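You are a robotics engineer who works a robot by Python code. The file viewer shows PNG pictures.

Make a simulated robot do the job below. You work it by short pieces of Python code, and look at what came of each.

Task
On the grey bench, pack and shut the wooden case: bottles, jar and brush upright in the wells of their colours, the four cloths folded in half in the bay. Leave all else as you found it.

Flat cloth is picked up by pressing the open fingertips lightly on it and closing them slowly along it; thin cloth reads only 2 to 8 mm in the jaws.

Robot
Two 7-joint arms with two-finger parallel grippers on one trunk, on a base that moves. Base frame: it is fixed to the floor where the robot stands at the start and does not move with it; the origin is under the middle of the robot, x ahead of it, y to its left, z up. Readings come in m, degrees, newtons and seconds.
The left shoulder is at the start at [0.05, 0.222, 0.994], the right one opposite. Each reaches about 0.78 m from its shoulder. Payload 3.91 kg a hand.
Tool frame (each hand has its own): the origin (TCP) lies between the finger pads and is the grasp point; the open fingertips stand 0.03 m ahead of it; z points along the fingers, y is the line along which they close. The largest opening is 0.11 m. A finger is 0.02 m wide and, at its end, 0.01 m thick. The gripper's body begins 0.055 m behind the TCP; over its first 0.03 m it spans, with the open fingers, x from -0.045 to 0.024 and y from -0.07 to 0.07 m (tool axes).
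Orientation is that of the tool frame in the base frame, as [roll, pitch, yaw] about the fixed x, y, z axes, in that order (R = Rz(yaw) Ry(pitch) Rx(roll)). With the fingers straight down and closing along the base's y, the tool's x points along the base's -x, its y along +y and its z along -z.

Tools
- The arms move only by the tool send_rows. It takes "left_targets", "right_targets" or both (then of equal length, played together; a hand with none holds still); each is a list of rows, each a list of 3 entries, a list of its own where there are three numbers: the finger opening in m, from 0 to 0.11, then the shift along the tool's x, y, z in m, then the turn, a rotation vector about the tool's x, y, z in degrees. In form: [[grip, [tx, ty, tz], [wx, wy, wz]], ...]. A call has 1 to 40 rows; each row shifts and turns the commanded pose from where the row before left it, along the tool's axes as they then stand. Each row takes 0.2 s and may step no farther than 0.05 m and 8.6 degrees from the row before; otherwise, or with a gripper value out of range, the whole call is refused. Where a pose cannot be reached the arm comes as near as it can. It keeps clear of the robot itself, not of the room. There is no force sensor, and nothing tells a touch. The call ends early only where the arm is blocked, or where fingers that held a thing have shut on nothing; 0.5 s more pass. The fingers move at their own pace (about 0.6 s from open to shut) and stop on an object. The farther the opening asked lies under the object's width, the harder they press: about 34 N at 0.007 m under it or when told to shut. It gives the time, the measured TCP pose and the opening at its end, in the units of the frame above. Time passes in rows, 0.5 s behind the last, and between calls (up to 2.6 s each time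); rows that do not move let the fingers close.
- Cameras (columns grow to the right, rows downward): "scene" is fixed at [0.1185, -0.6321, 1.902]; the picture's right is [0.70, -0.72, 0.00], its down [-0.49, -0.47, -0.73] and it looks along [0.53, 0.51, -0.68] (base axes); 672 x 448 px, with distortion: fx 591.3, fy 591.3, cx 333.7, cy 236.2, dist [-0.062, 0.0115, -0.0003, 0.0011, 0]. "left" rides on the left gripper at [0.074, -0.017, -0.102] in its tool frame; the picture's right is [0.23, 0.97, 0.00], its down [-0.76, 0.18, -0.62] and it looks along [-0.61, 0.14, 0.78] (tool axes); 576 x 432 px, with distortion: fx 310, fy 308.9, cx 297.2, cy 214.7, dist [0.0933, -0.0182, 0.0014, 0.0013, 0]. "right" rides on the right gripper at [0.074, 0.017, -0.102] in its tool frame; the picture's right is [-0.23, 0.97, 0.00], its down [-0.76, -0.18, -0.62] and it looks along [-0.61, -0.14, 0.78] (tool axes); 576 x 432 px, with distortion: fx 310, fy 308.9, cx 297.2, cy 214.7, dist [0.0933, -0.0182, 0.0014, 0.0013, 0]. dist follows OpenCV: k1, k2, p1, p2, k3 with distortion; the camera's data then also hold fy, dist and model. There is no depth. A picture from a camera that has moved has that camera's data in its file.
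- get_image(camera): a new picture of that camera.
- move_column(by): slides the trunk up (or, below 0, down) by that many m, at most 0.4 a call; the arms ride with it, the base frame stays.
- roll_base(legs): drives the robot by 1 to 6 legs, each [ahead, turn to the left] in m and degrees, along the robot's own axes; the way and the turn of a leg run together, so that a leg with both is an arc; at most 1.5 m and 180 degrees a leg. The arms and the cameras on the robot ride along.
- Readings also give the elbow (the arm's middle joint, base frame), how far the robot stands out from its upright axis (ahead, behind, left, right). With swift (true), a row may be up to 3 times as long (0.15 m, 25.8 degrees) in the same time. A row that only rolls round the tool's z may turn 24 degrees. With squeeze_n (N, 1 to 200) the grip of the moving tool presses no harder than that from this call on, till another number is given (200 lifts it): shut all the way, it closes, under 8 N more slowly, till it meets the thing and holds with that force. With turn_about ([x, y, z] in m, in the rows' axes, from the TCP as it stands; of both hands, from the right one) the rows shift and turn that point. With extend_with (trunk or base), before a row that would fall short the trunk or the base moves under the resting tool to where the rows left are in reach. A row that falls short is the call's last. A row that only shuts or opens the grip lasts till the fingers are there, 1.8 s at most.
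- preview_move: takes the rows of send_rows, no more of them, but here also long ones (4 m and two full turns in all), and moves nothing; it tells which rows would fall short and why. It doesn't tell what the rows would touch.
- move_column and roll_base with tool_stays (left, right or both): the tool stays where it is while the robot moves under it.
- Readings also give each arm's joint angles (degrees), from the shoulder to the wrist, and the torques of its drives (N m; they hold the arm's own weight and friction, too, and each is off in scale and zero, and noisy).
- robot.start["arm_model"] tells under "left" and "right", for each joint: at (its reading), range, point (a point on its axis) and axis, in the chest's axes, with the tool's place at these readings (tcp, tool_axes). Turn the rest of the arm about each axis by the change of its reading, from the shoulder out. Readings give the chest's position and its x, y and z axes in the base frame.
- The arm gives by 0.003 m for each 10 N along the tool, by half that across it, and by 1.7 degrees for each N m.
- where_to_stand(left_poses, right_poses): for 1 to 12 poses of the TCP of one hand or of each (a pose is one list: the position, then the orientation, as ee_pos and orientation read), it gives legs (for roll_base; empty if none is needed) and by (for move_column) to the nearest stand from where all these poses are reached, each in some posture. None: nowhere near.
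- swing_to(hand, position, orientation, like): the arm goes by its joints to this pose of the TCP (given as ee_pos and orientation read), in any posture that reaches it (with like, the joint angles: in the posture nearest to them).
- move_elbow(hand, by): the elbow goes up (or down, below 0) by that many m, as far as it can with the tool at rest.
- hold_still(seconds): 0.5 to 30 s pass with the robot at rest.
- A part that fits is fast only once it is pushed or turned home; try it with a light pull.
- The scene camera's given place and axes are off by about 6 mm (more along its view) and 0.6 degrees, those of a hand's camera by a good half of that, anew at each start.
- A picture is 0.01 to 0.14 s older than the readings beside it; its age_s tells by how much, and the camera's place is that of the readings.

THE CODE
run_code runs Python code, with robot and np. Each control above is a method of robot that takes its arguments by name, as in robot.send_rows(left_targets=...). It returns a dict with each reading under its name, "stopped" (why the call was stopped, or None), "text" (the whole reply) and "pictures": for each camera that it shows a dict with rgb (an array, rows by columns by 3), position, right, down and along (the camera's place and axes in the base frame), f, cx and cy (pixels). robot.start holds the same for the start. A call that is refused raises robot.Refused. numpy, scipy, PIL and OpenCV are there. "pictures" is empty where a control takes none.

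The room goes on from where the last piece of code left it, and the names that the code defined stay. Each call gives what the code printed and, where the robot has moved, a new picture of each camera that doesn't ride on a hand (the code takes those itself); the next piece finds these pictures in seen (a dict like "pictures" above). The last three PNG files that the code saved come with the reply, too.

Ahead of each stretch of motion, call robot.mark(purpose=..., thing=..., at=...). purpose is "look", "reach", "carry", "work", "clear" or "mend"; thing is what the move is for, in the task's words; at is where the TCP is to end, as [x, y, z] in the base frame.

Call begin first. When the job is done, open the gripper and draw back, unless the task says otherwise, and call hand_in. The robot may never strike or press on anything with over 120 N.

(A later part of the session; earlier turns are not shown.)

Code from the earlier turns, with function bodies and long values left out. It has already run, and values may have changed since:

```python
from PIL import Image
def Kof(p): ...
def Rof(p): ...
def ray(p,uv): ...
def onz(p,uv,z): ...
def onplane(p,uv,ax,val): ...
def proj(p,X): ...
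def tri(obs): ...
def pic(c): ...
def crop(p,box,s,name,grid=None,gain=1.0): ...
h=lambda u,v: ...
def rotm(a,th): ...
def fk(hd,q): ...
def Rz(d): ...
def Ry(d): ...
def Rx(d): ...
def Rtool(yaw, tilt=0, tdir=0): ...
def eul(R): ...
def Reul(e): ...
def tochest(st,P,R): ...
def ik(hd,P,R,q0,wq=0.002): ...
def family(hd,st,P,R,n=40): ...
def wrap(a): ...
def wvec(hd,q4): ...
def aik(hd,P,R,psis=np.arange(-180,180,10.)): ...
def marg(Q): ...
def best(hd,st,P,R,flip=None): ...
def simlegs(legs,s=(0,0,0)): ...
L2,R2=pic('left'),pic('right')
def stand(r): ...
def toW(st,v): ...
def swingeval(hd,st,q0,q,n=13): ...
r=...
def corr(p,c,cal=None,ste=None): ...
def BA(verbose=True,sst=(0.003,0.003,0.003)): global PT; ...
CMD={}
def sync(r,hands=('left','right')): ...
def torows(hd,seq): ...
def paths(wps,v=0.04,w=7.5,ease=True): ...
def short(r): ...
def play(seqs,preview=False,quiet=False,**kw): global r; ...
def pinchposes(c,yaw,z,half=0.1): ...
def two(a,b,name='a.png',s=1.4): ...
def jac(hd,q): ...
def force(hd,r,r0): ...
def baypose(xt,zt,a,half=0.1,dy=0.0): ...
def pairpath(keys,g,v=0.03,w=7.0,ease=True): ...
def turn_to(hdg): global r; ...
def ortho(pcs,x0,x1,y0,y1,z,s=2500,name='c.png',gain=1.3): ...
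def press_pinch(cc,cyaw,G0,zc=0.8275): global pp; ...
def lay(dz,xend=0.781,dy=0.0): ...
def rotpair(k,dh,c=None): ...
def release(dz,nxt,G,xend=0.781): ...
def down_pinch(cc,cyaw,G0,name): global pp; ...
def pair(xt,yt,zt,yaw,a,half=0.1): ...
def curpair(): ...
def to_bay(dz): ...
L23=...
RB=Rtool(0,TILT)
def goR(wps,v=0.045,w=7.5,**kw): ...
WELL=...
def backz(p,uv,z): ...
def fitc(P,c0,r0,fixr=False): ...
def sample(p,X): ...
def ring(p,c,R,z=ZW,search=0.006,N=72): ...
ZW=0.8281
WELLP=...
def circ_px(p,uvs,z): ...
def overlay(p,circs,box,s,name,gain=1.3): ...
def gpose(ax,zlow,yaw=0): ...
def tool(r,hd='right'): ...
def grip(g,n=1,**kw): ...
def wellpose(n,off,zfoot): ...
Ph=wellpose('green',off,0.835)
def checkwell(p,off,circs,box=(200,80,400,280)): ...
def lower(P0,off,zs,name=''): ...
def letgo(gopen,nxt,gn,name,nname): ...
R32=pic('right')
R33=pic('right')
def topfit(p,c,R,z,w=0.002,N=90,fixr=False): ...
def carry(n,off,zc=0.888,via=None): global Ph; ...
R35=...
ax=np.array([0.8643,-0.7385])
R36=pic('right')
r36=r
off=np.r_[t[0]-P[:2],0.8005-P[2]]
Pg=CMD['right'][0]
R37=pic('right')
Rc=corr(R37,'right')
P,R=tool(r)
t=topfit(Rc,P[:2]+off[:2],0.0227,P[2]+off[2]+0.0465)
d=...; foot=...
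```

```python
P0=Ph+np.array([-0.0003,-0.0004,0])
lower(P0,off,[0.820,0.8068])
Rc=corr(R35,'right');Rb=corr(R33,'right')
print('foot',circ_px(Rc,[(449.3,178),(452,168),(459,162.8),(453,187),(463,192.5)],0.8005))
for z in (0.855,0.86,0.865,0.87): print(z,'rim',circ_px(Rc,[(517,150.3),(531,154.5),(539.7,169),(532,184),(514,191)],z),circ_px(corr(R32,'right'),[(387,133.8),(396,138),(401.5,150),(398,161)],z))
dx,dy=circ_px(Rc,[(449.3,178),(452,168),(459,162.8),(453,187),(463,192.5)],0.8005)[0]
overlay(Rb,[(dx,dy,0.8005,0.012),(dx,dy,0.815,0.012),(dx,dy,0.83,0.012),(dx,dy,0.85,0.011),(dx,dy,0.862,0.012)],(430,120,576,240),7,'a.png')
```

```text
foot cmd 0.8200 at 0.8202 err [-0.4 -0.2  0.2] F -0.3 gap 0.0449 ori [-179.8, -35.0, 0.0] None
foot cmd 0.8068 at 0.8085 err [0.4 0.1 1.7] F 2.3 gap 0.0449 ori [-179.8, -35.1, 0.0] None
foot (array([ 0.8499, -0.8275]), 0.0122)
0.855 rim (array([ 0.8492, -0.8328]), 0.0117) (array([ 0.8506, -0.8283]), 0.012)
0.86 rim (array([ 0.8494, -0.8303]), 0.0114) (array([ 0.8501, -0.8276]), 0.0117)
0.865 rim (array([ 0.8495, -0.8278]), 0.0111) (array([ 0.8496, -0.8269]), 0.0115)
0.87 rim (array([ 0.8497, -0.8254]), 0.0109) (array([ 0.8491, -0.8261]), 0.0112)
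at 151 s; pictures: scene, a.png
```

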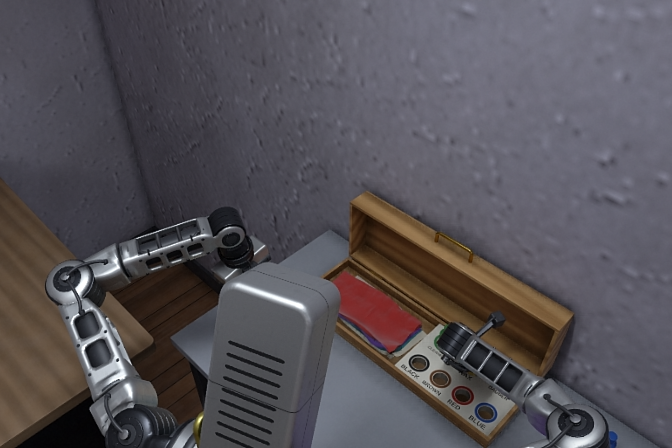

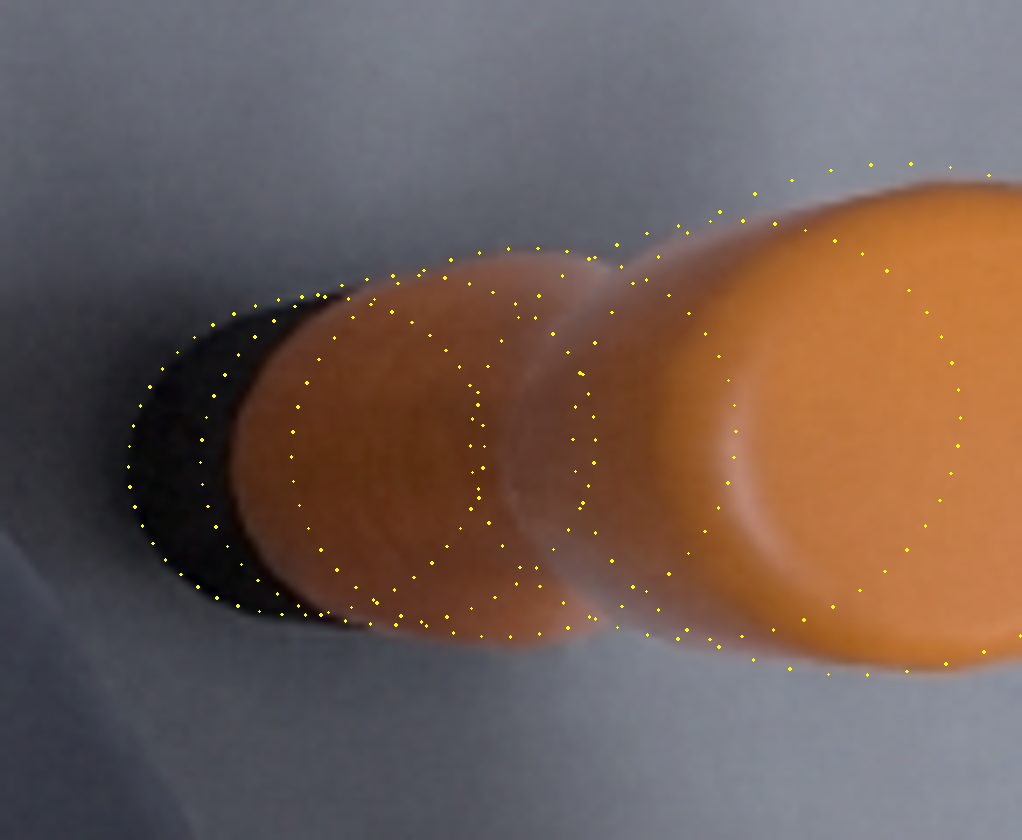

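```python
ax=np.array([0.8497,-0.8275]);Pg=gpose(ax,0.849)+[0.002,-0.001,0]
letgo(0.058,[(Pg+[-0.014,0.06,0.06],RB),(Pg+[-0.005,0.0,0.035],RB)],0.046,"wax jar","brush (dauber)")
R39=pic('right');Rc=corr(R39,'right')
t=topfit(Rc,ax,0.0112,0.865);print(t)
overlay(Rc,[(ax[0],ax[1],0.865,0.0112),(ax[0],ax[1],0.8005,0.012)],(180,60,500,320),3,'a.png')
crop(pic('scene'),(400,290,520,410),7,'b.png')
```

```text
open 0.0577 None
t=154.5 None [0.8356, -0.8289, 0.9149] [180.0, -35.3, 0.2] gap=0.0472 err=[-0.1 -0.4  0.6] q=[130, 104, -114, 83, -100, 69, -2] tq=[4.04, -8.83, 5.67, 1.87, -0.02, -0.57, 0.04] chest=[ 0.265  -0.3199 19.2087  1.0479]
(array([ 0.8494, -0.8264]), 0.0111, 0.8)
at 154 s; pictures: scene, a.png, b.png
```

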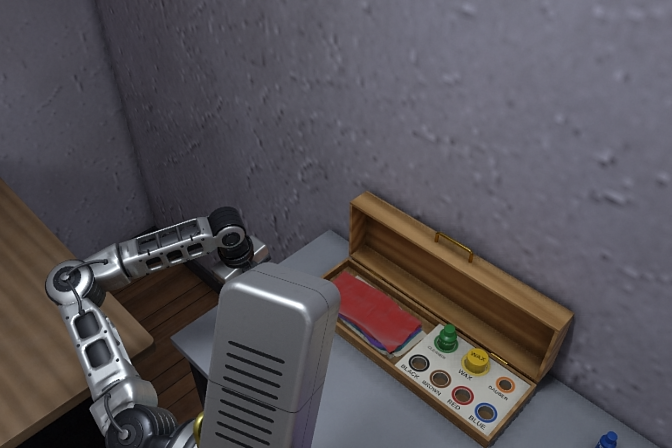

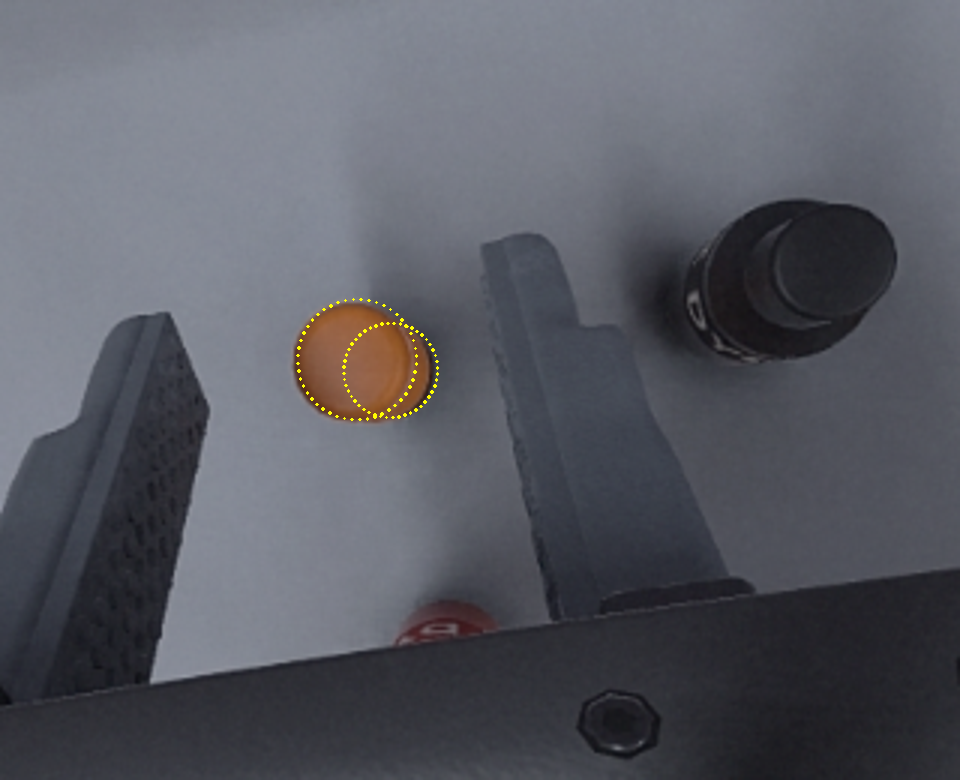

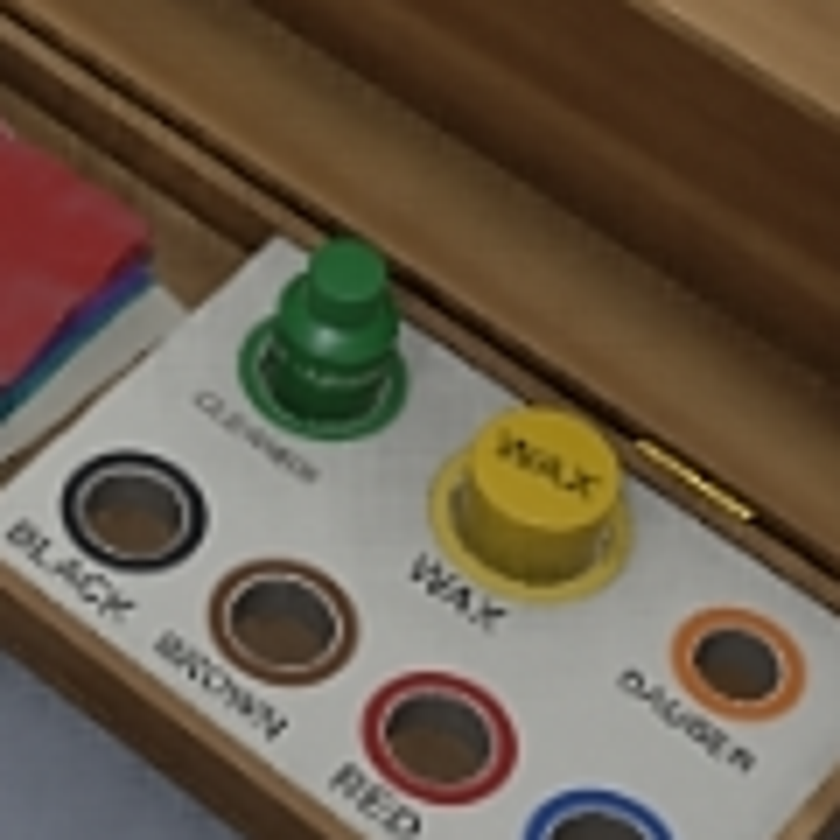

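```python
def take(ax,zlow,gopen,rtop,ztop,name,sq=22):
    global off,Rg,Ro
    Pg=gpose(ax,zlow)+[0.002,-0.0008,0]
    robot.mark(purpose="reach",thing=name,at=Pg.tolist())
    if not goR([(Pg,RB,gopen)],v=0.016): return False
    Ro=pic('right');t0=topfit(corr(Ro,'right'),ax,rtop,ztop);print('before',t0,t0[0]-tool(r)[0][:2])
    grip(0.0,n=3,squeeze_n=sq)
    Rg=pic('right');Rc=corr(Rg,'right');P,R=tool(r)
    t=topfit(Rc,[t0[0][0],P[1]+0.0008],rtop,ztop);print('held',t)
    off=np.r_[t[0]-P[:2],0.8005-P[2]];print('off',off)
    A=(255*(Ro['rgb'][110:260,220:370]/255.)**(1/1.5)).astype(np.uint8);B=(255*(Rg['rgb'][110:260,220:370]/255.)**(1/1.5)).astype(np.uint8)
    Image.fromarray(np.hstack([A,B])).resize((1500,750),Image.BICUBIC).save('c.png')
    return True
take(np.array([0.8494,-0.8264]),0.849,0.042,0.0111,0.865,"brush (dauber)")
```

```text
t=155.8 None [0.8401, -0.827, 0.8793] [180.0, -35.3, 0.2] gap=0.041 err=[-0.3  0.2  0. ] q=[128, 104, -119, 82, -99, 61, -1] tq=[3.98, -8.37, 6.11, 1.41, -0.01, -0.56, -0.02] chest=[ 0.265  -0.32   19.2087  1.0478]
before (array([ 0.8495, -0.8265]), 0.0111, 0.98) [0.0094 0.0005]
t 157.4 gap 0.0207 [0.8401, -0.827, 0.8793] None
held (array([ 0.8495, -0.826 ]), 0.011, 0.77)
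off [ 0.0094  0.001  -0.0788]
at 157 s; pictures: scene, c.png
```

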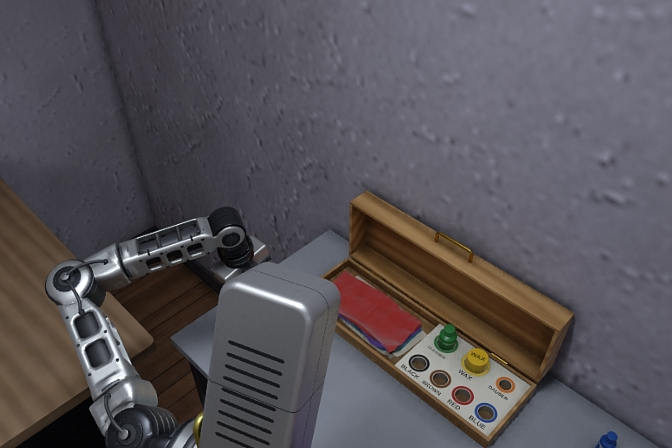

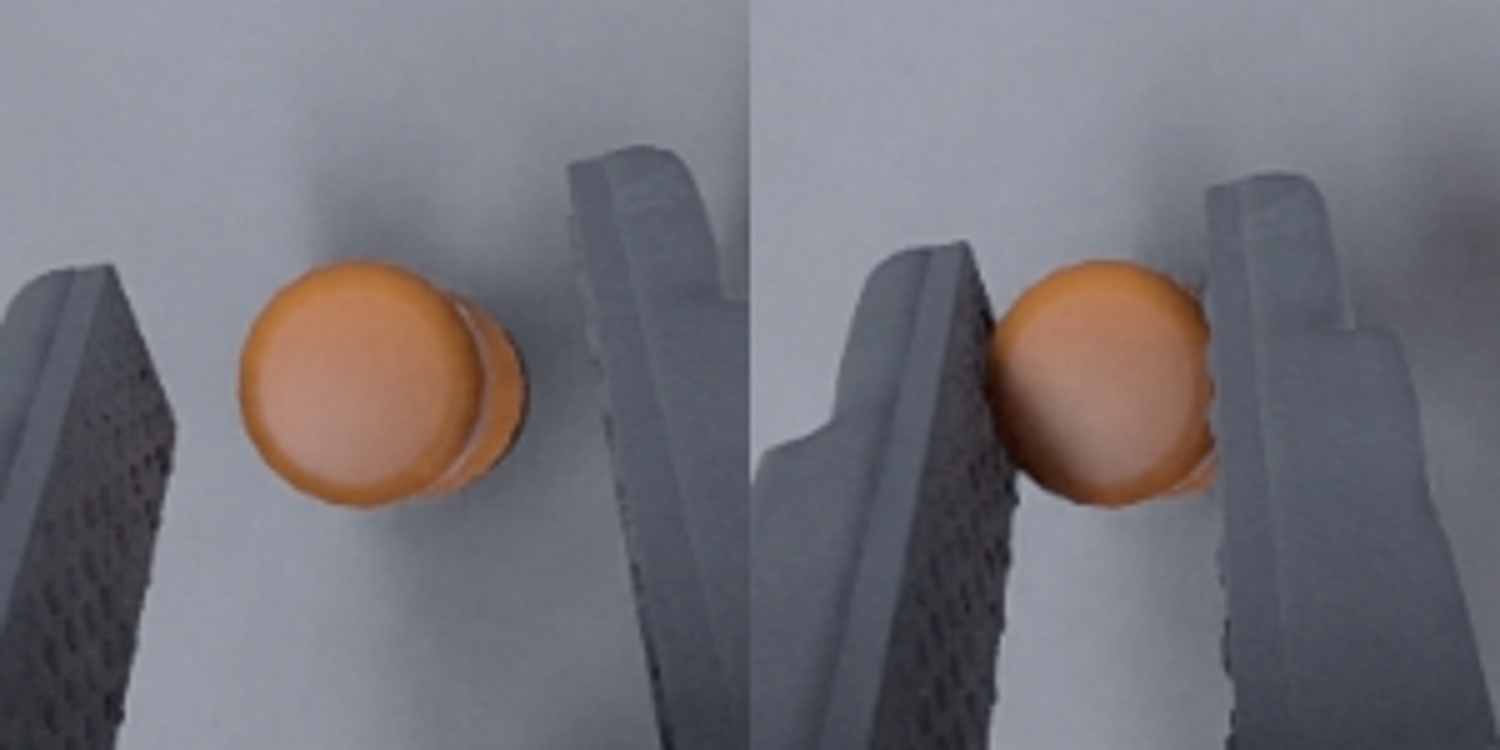

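```python
def carry(n,off,zc=0.888):
    global Ph
    Ph=wellpose(n,off,0.835);Pg=CMD['right'][0];zc=zc-off[2]
    sg=np.sign(Ph[1]-Pg[1])
    A0=Pg+[0,0,0.012]
    A=np.array([Pg[0],Pg[1]+sg*0.003,Pg[2]+0.6*(zc-Pg[2])]);B=np.array([Pg[0]+(Ph[0]-Pg[0])*0.1,Pg[1]+sg*0.035,zc]);C=np.array([Ph[0],Ph[1]-sg*0.028,zc-0.012]);D=Ph+[0,-sg*0.001,0.014]
    return goR([(p,RB,0) for p in (A0,A,B,C,D,Ph)],v=[0.009,0.026,0.035,0.044,0.03,0.018])
def bring(n,name,rtop,htop,zc=0.888):
    global off,foot,Rh,d
    P,R=tool(r);off=RB@R.T@off
    robot.mark(purpose="carry",thing=name,at=wellpose(n,off,0.808).tolist())
    ok=carry(n,off,zc)
    Rh=pic('right');foot,d=checkwell(Rh,off,[(htop,rtop)])
    pc=corr(Rh,'right');t=topfit(pc,foot,rtop,foot[2]+htop);print('top',t,'well',WELLP[n])
    o=ring(pc,WELLP[n],WELL[n][1]+0.0001,z=ZW,search=0.001);print('own ring',o)
    crop(Rh,(0,0,576,432),2,'a.png',grid=40,gain=1.2)
    return ok
bring('daub',"brush (dauber)",0.0111,0.0645)
```

```text
t=161.1 None [0.8606, -0.4083, 0.9137] [179.9, -35.2, 0.1] gap=0.0207 err=[ 0.1  0.1 -0.1] q=[113, 53, -116, 107, -114, 70, 79] tq=[12.63, -2.15, 5.92, -0.82, -0.63, -0.24, 0.01] chest=[ 0.2651 -0.32   19.2087  1.0478]
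green seen off by mm [0.3 0.3] 0.027 0.61
foot [ 0.8699 -0.4075  0.8349]
top (array([ 0.8701, -0.4074]), 0.0111, 0.63) well [ 0.8695 -0.4075]
own ring None
at 161 s; pictures: scene, b.png, a.png
```

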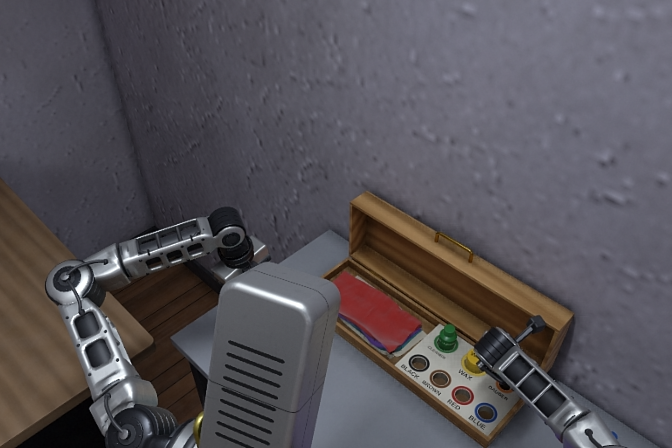

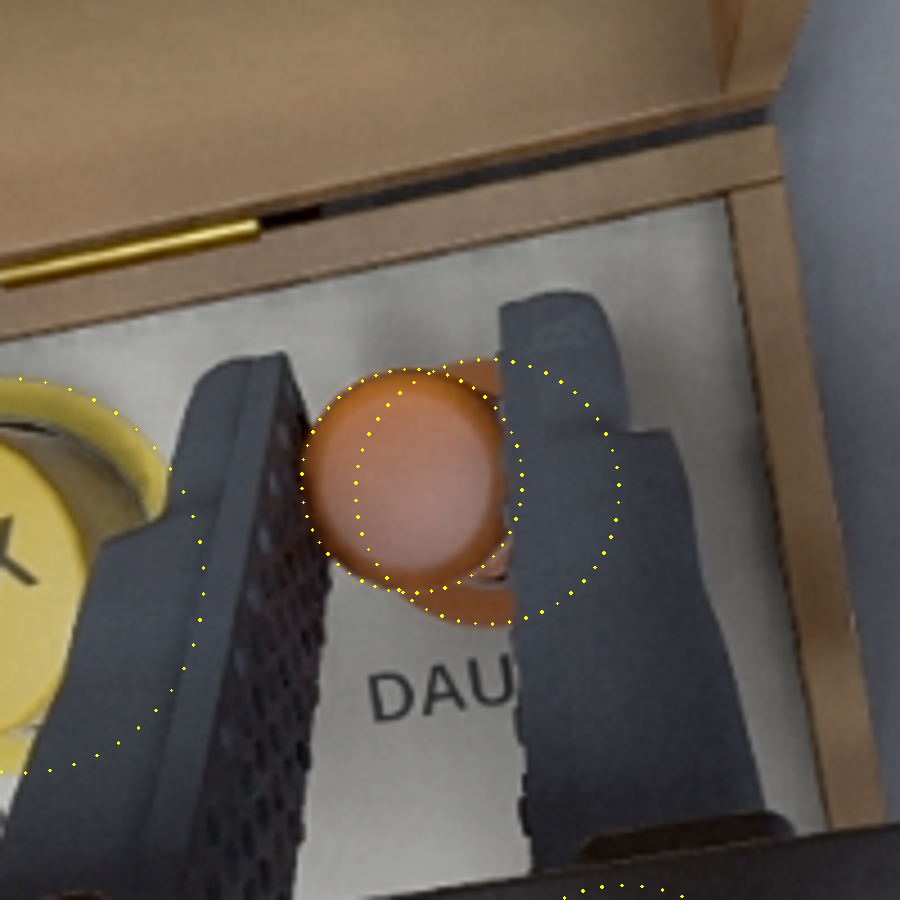

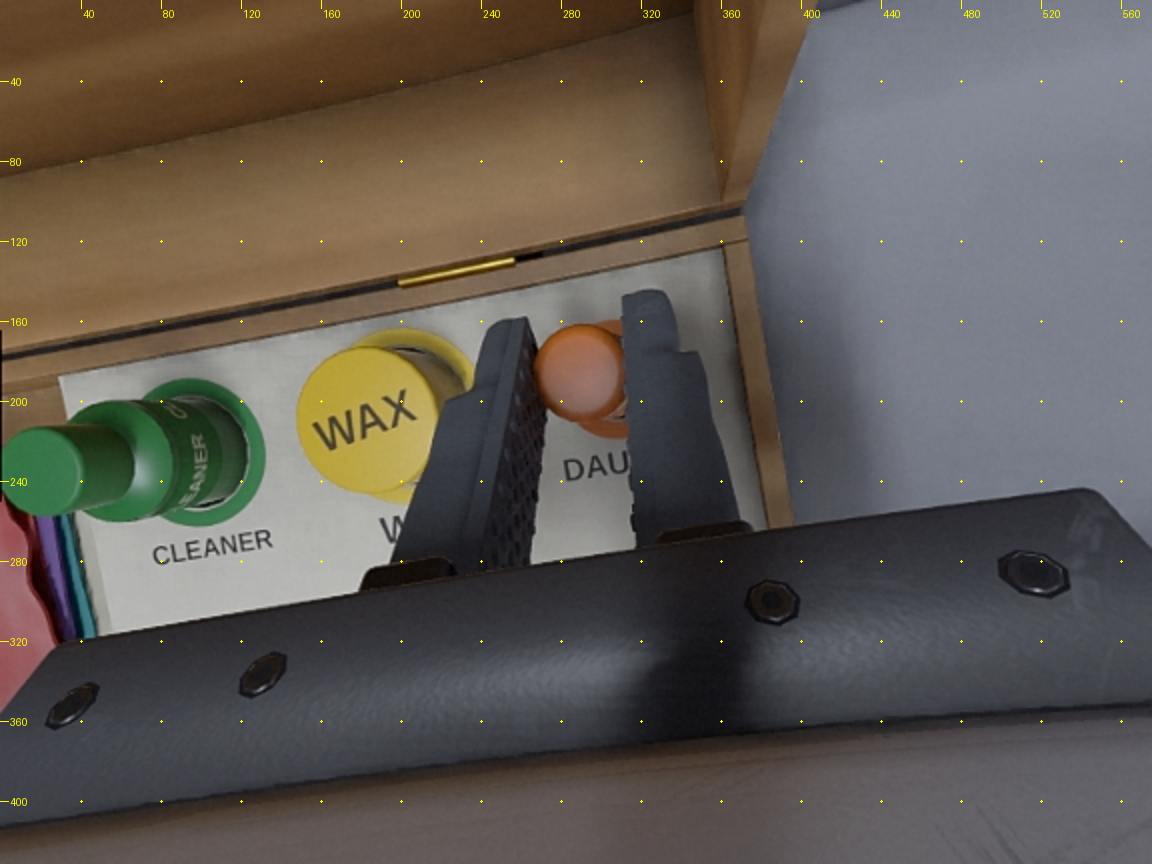

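```python
def seat(P0):
    if not lower(P0,off,[0.822]): print('SNAG');return False
    lower(P0,off,[0.8070])
    z=r['right_ee_pos'][2]+off[2];crop(pic('right'),(160,60,420,300),3.5,'c.png',gain=1.3)
    return z<0.8105 and r['right_finger_gap']>0.012
if seat(Ph+np.array([-0.0005,0,0])):
    ax=np.array([0.8503,-0.9095]);Pg=gpose(ax,0.8515)+[0.002,-0.001,0]
    letgo(0.038,[(Pg+[-0.014,0.06,0.06],RB),(Pg+[-0.005,0.0,0.035],RB)],0.044,"brush (dauber)","black bottle")
    R40=pic('right');Rc=corr(R40,'right')
    t=topfit(Rc,ax,0.0095,0.866);print(t)
    overlay(Rc,[(ax[0],ax[1],0.866,0.0095),(ax[0],ax[1],0.844,0.015)],(140,60,460,320),3,'a.png',gain=1.6)
    crop(pic('scene'),(400,290,540,410),6,'b.png')
```

```text
foot cmd 0.8220 at 0.8218 err [-0.2 -0.2 -0.2] F 0.5 gap 0.0207 ori [179.9, -35.2, 0.1] None
foot cmd 0.8070 at 0.8086 err [-0.1 -0.2  1.6] F 3.9 gap 0.0207 ori [179.9, -35.4, 0.1] None
open 0.0378 None
t=166.8 None [0.8361, -0.9108, 0.9172] [179.8, -35.1, 0.3] gap=0.0437 err=[-0.2 -0.3  0.4] q=[131, 100, -114, 61, -92, 68, -21] tq=[3.43, -9.9, 5.45, 1.9, 0.09, -0.62, 0.06] chest=[ 0.265  -0.3199 19.2087  1.0472]
(array([ 0.8502, -0.9094]), 0.0102, 0.42)
at 167 s; pictures: scene, c.png, a.png, b.png
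```

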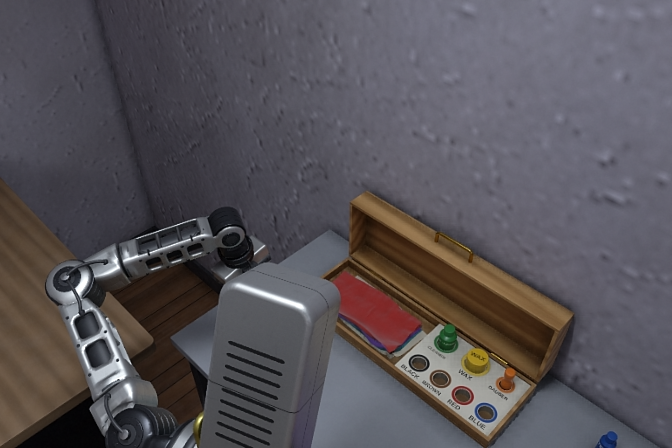

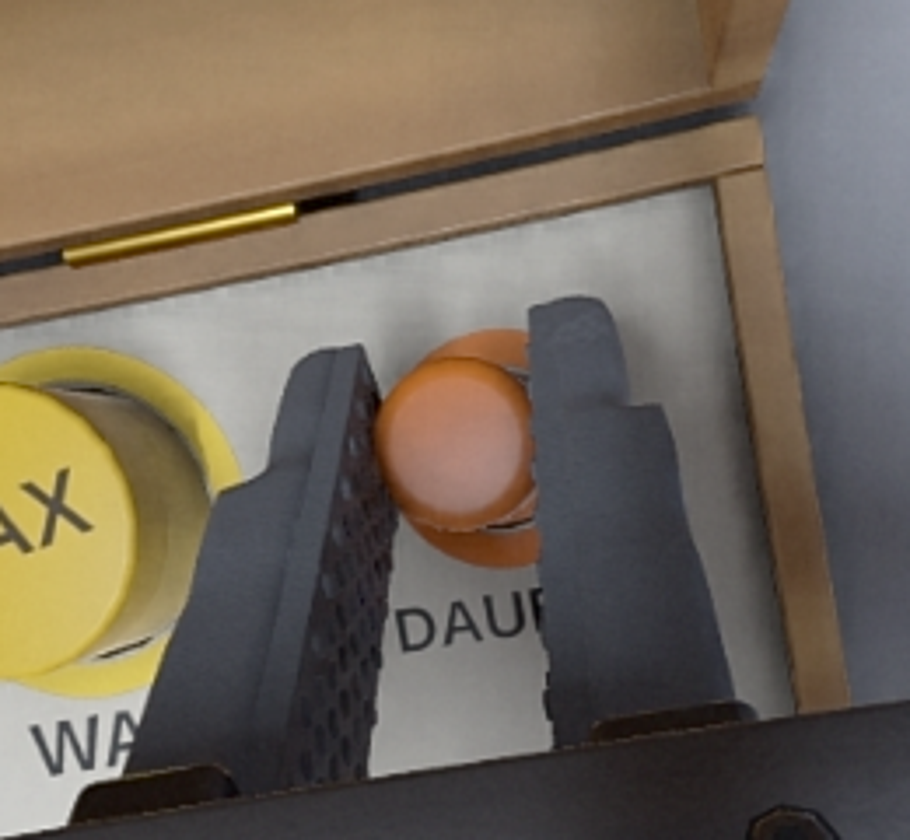

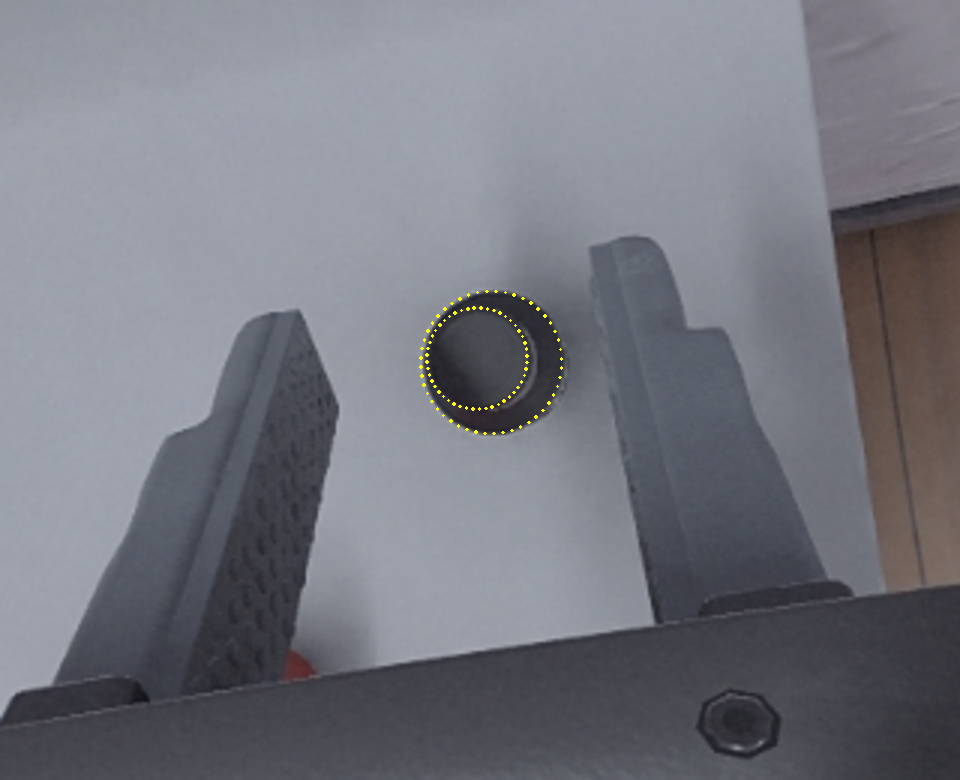

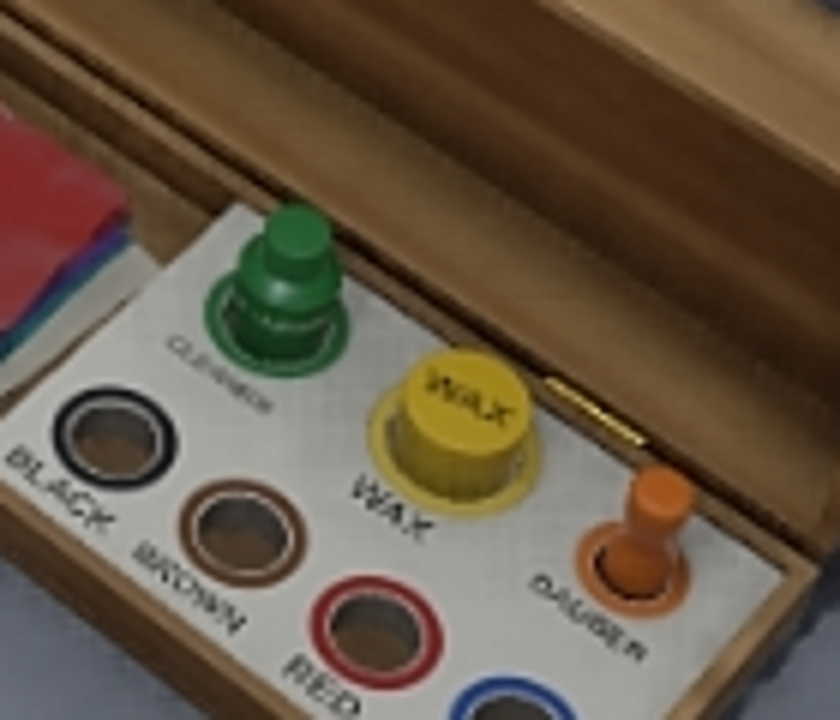

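```python
take(np.array([0.8503,-0.9095]),0.8515,0.038,0.015,0.844,"black bottle")
P,R=tool(r);Rc=corr(Rg,'right');print('cap',topfit(Rc,P[:2]+off[:2],0.0095,0.866,w=0.0012))
f=P+off;overlay(Rc,[(f[0],f[1],0.866,0.0095),(f[0],f[1],0.844,0.015)],(230,120,360,250),7,'a.png',gain=1.8)
```

```text
t=167.8 None [0.8414, -0.9113, 0.8815] [179.8, -35.0, 0.3] gap=0.0386 err=[ 0.1 -1.  -0.3] q=[128, 99, -120, 60, -86, 61, -22] tq=[4.22, -10.37, 5.25, 1.29, 0.24, -0.6, -0.03] chest=[ 0.2651 -0.32   19.2087  1.0471]
before (array([ 0.8501, -0.9102]), 0.015, 0.93) [0.0087 0.0011]
t 169.4 gap 0.0183 [0.8411, -0.9107, 0.8819] None
held (array([ 0.8498, -0.9103]), 0.0151, 0.49)
off [ 0.0087  0.0004 -0.0814]
cap (array([ 0.8494, -0.9102]), 0.0093, 0.51)
at 169 s; pictures: scene, c.png, a.png
```

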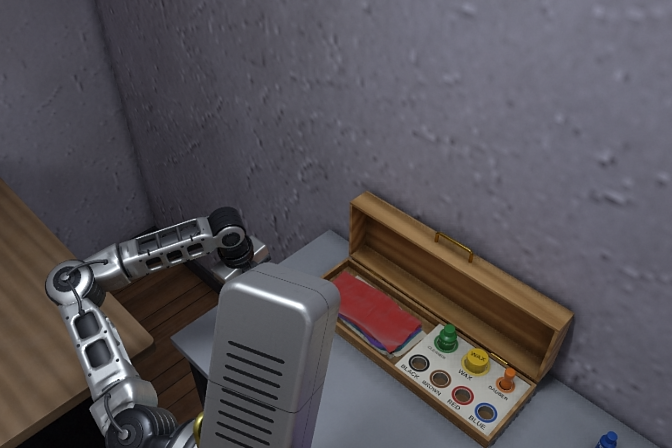

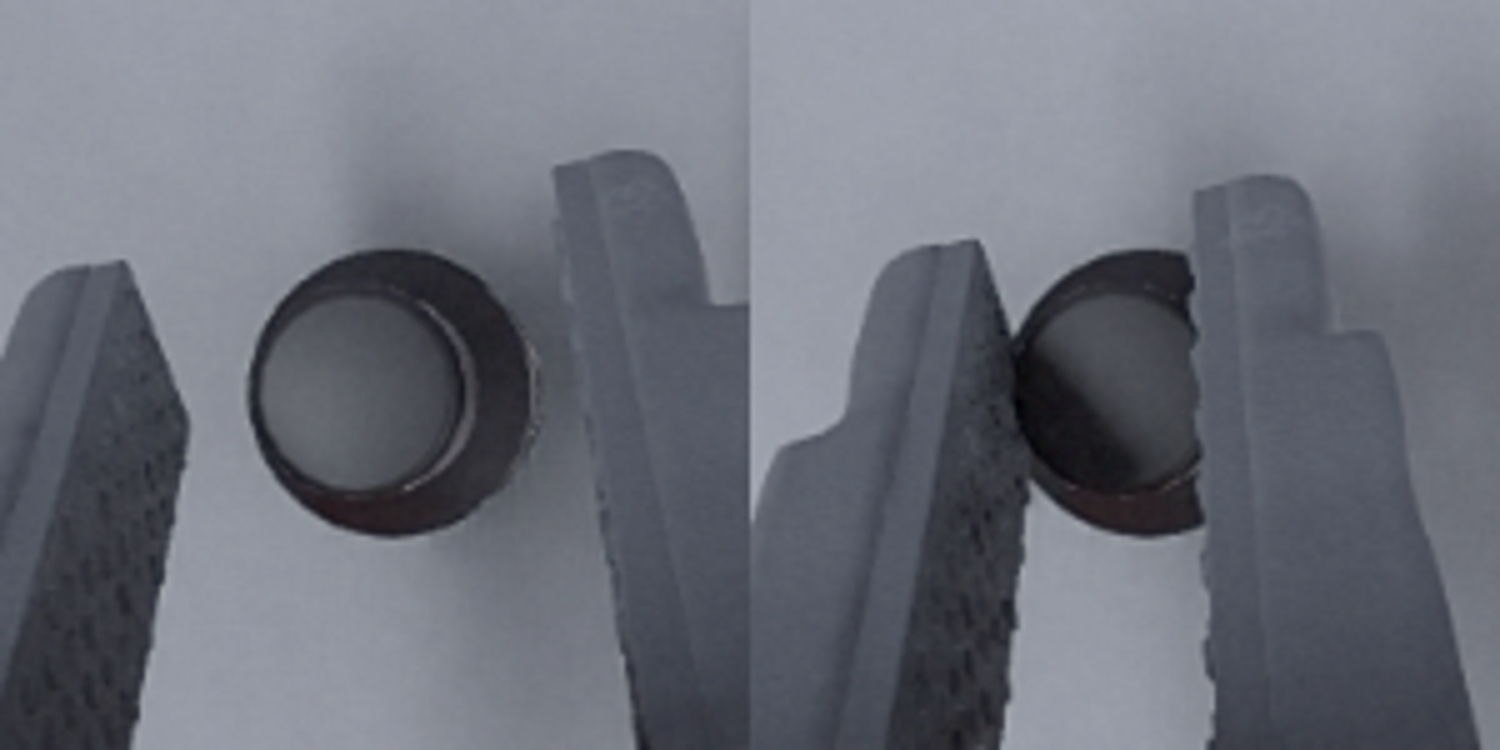

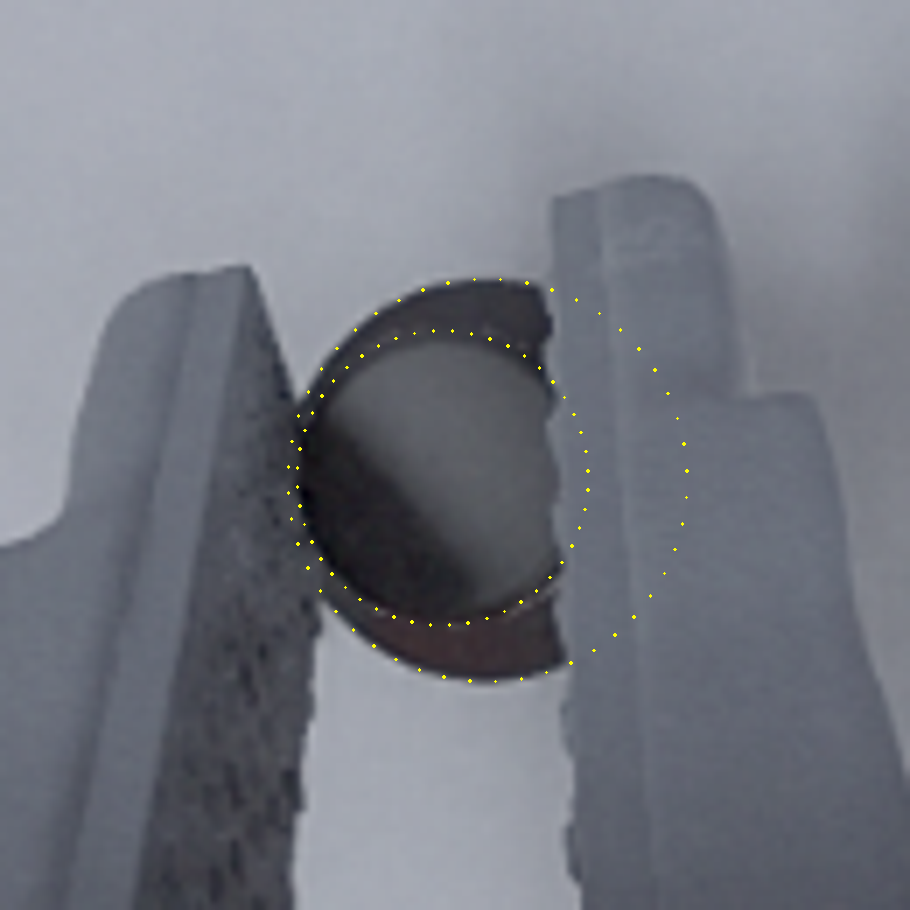

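```python
bring('black',"black bottle",0.015,0.0435)
```

```text
t=174.5 None [0.779, -0.2408, 0.9151] [179.8, -35.0, 0.3] gap=0.0183 err=[ 0.5 -0.2 -1.3] q=[111, 23, -111, 103, -109, 79, 102] tq=[14.14, 0.24, 5.5, -1.08, -0.61, 0.14, 0.03] chest=[ 0.2651 -0.3199 19.2087  1.0478]
green seen off by mm [0.3 0.4] 0.0271 0.69
wax seen off by mm [0.1 0.3] 0.0311 0.58
brown seen off by mm [-0.  0.] 0.0231 0.64
red seen off by mm [-0.1 -0.3] 0.0231 1.0
foot [ 0.7877 -0.2404  0.8337]
top (array([ 0.7875, -0.2403]), 0.0152, 0.36) well [ 0.7872 -0.24  ]
own ring (array([ 0.7873, -0.2394]), np.float64(0.02301152257213861), 0.3194444444444444)
at 174 s; pictures: scene, b.png, a.png
```

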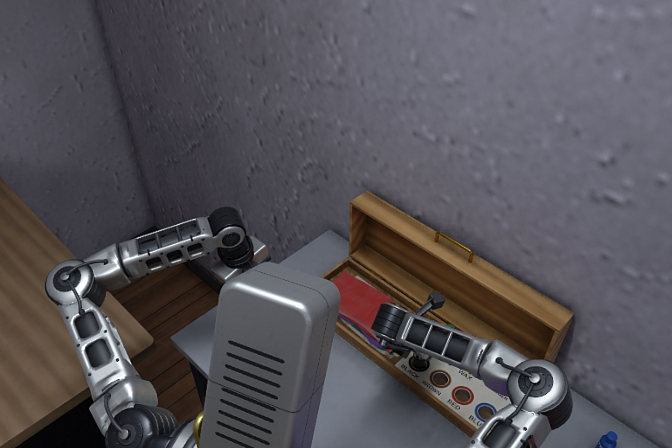

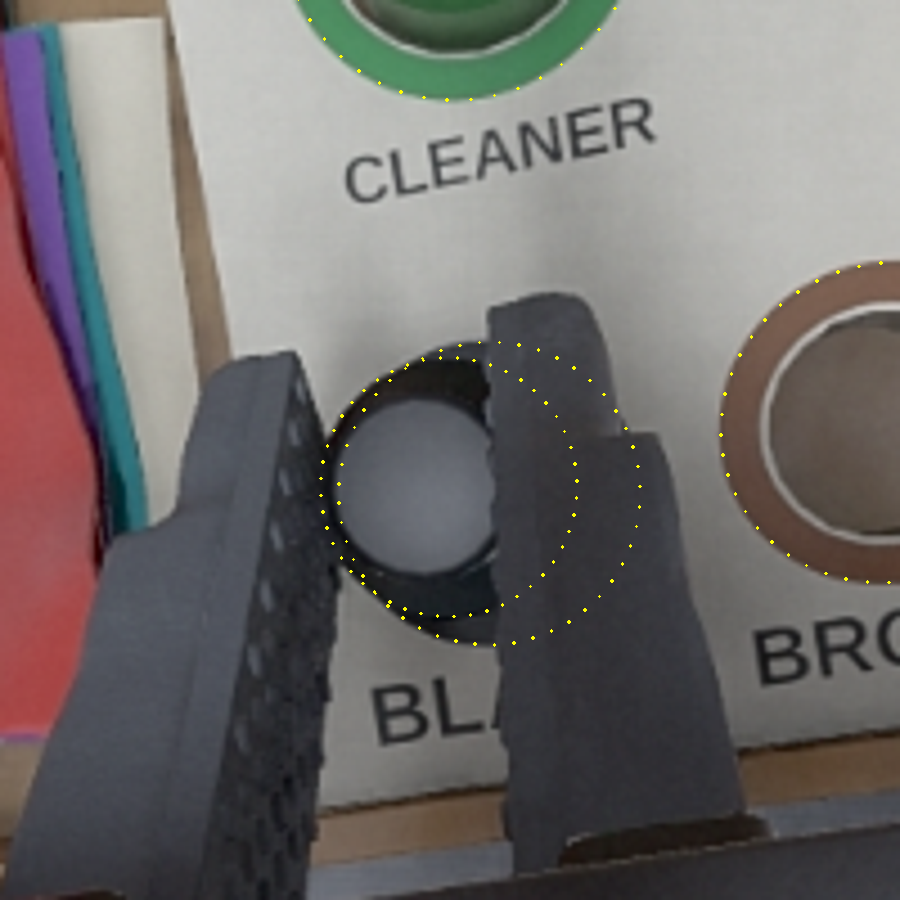

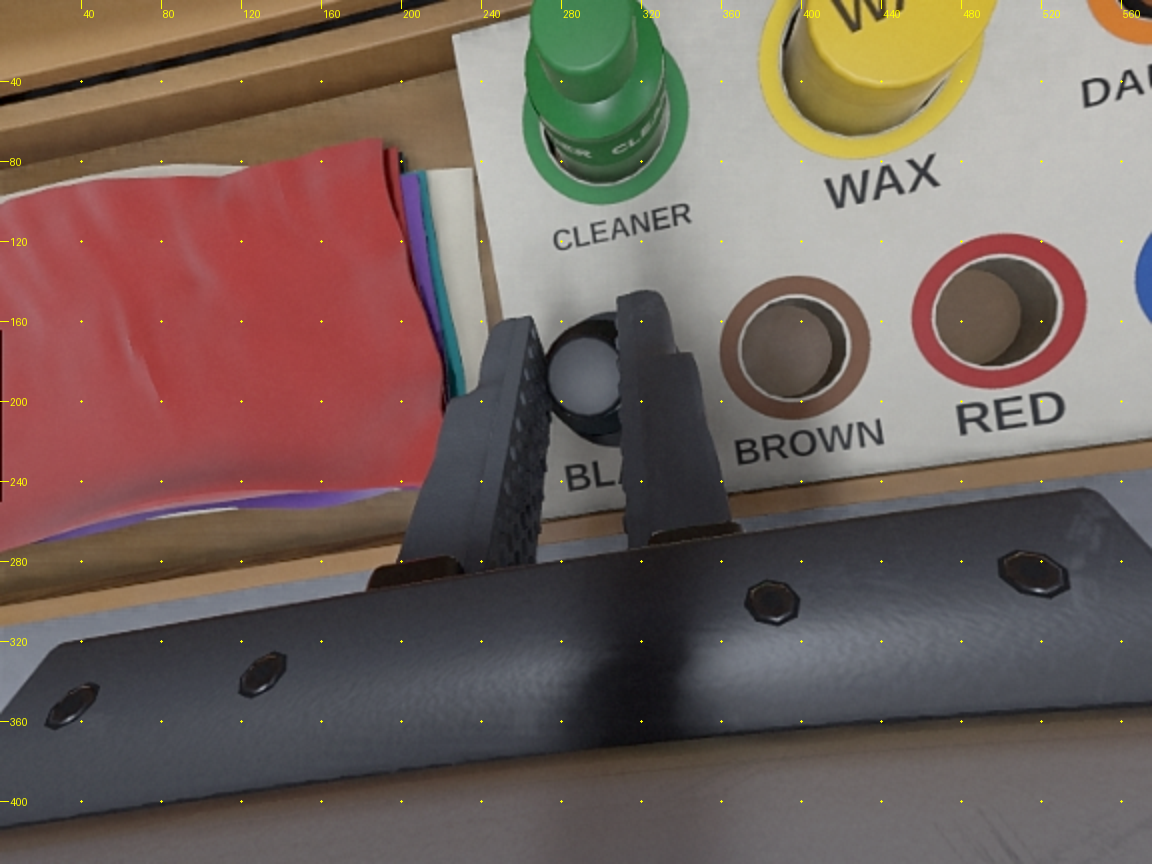

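```python
def hoverfit(ax,name):
    Rk=pic('right');Rc=corr(Rk,'right');best_=None
    for dx in (-0.002,0,0.002):
        for dy in (-0.002,0,0.002):
            try: t=topfit(Rc,ax+[dx,dy],0.015,0.844)
            except Exception: continue
            if abs(t[1]-0.015)<0.0006 and (best_ is None or t[2]>best_[2]): best_=t
    print(name,best_);a=best_[0] if best_ else ax
    overlay(Rc,[(a[0],a[1],0.866,0.0095),(a[0],a[1],0.844,0.015)],(140,60,460,320),3,'a.png',gain=1.5)
    crop(pic('scene'),(390,290,540,440),6,'b.png');return a
axb=tri([(corr(L23,'left'),(547,176)),(corr(R2,'right'),(475,104))])[0][:2];print(axb)
if seat(Ph+np.array([-0.0003,0.0005,0])):
    Pg=gpose(axb,0.8515)+[0.002,-0.001,0]
    letgo(0.036,[(Pg+[-0.006,0.05,0.06],RB),(Pg+[-0.005,0.0,0.035],RB)],0.042,"black bottle","brown bottle")
    axb=hoverfit(axb,'brown')
```

```text
[ 0.7543 -0.5617]
foot cmd 0.8220 at 0.8217 err [-0.3  0.1 -0.3] F 0.3 gap 0.0183 ori [179.8, -35.0, 0.3] None
foot cmd 0.8070 at 0.8086 err [ 0.2 -0.4  1.6] F 5.3 gap 0.0183 ori [179.7, -35.2, 0.4] None
open 0.0355 None
t=179.3 None [0.7401, -0.5636, 0.9162] [179.9, -35.2, 0.2] gap=0.0425 err=[-0.2 -0.9 -0.6] q=[125, 98, -116, 137, -117, 81, 60] tq=[4.49, -5.96, 5.16, 0.33, -0.62, -0.24, 0.02] chest=[ 0.265  -0.32   19.2141  1.0467]
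brown (array([ 0.7531, -0.5619]), 0.0151, 0.83)
at 179 s; pictures: scene, c.png, a.png, b.png
```

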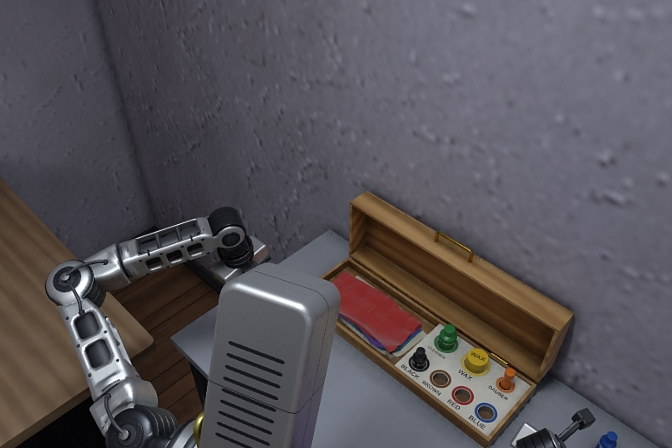

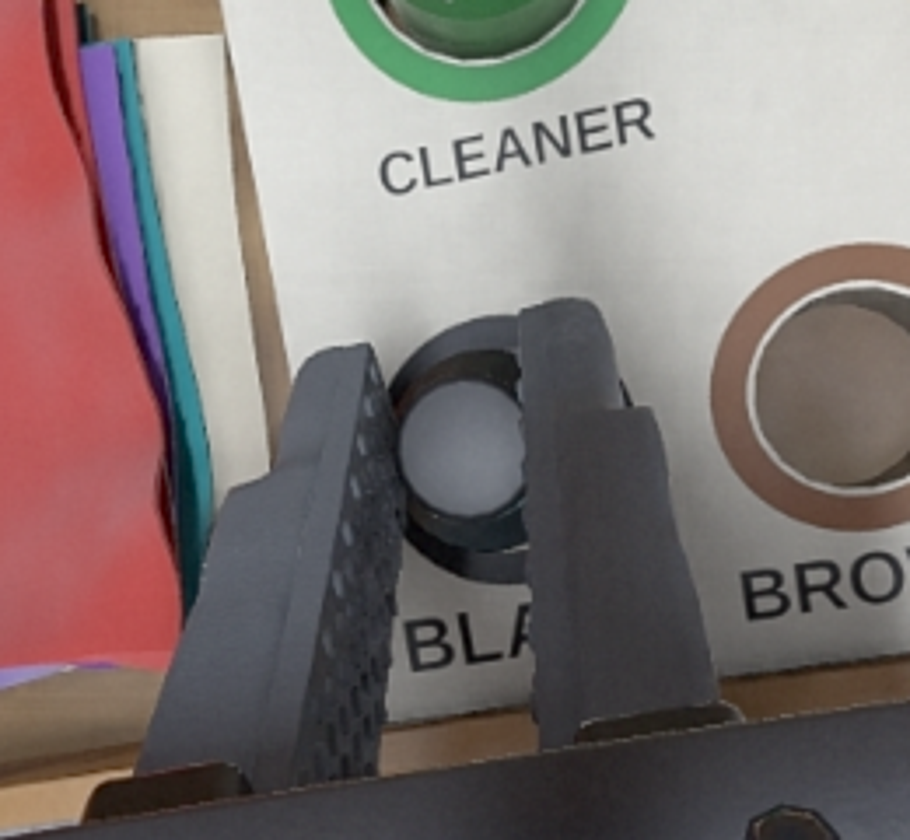

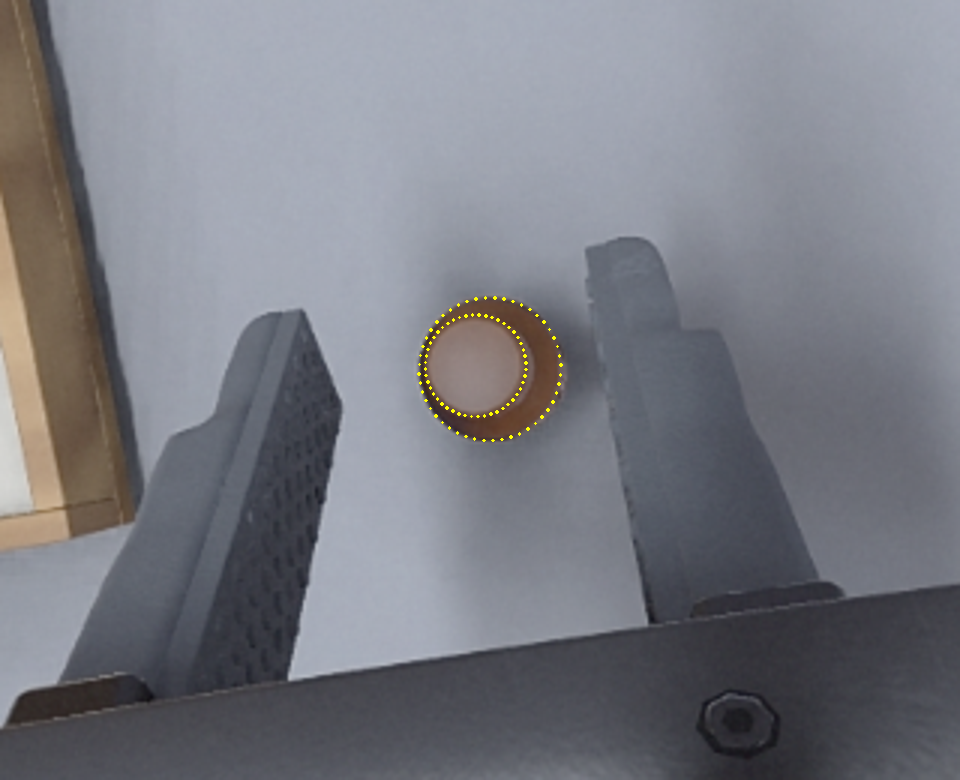

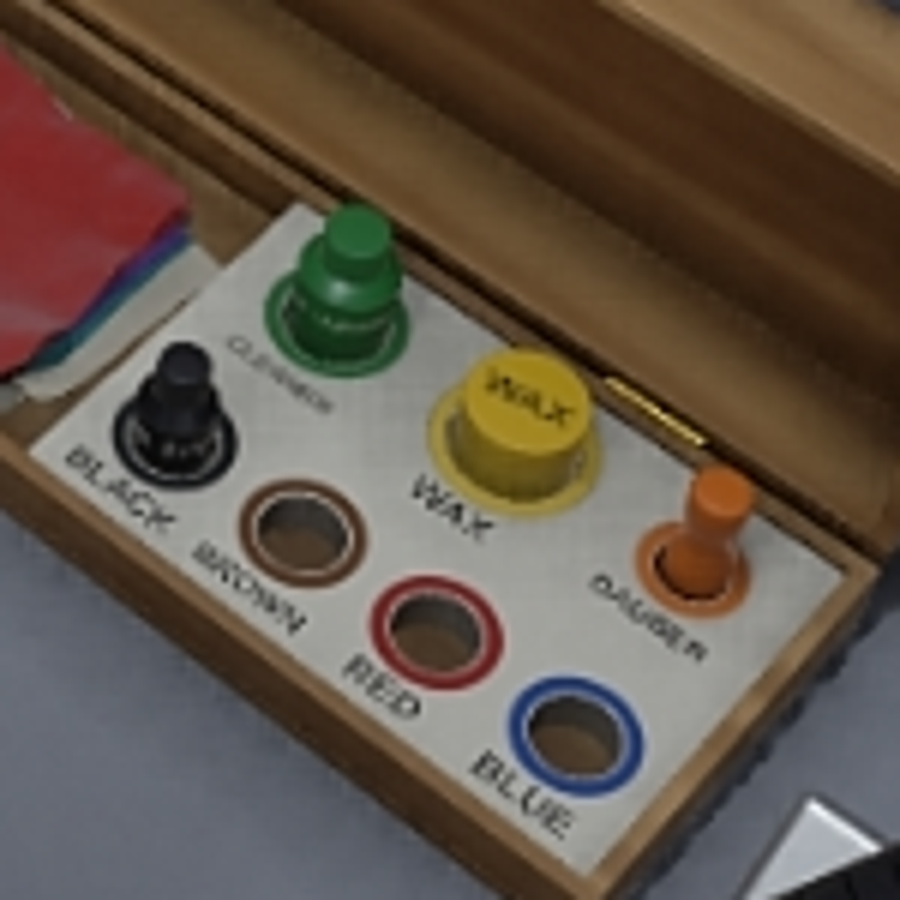

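```python
take(axb,0.8515,0.038,0.015,0.844,"brown bottle")
if 0.016<r['right_finger_gap']<0.021 and abs(off[0]-0.009)<0.002 and abs(off[1]-0.0007)<0.0012:
    bring('brown',"brown bottle",0.015,0.0435,zc=0.868)
```

```text
t=180.5 None [0.7438, -0.5632, 0.8812] [179.7, -35.2, 0.2] gap=0.0394 err=[-0.3 -0.5 -0.6] q=[120, 98, -120, 137, -124, 75, 62] tq=[4.27, -4.61, 4.66, 0.55, -0.64, -0.39, 0.0] chest=[ 0.265  -0.32   19.2087  1.0467]
before (array([ 0.7532, -0.562 ]), 0.0151, 0.86) [0.0094 0.0012]
t 182.1 gap 0.0183 [0.7438, -0.5633, 0.8809] None
held (array([ 0.7532, -0.5628]), 0.0151, 0.48)
off [ 0.0094  0.0005 -0.0804]
t=184.8 None [0.7768, -0.2984, 0.915] [-179.9, -35.0, -0.2] gap=0.0183 err=[-0.1 -0.  -0.4] q=[114, 34, -113, 113, -111, 78, 101] tq=[12.75, -1.05, 5.24, -1.24, -0.61, 0.02, -0.05] chest=[ 0.265  -0.3199 19.2087  1.0465]
green seen off by mm [0.4 0.3] 0.0271 0.69
wax seen off by mm [0.1 0.2] 0.0311 0.69
daub seen off by mm [-0.1 -0.1] 0.0201 0.56
red seen off by mm [-0.1 -0.4] 0.0231 0.57
blue seen off by mm [-0.1 -0.6] 0.0231 1.0
foot [ 0.7864 -0.2979  0.8346]
top (array([ 0.7861, -0.2979]), 0.0151, 0.33) well [ 0.7865 -0.298 ]
own ring None
at 185 s; pictures: scene, c.png, b.png, a.png
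```

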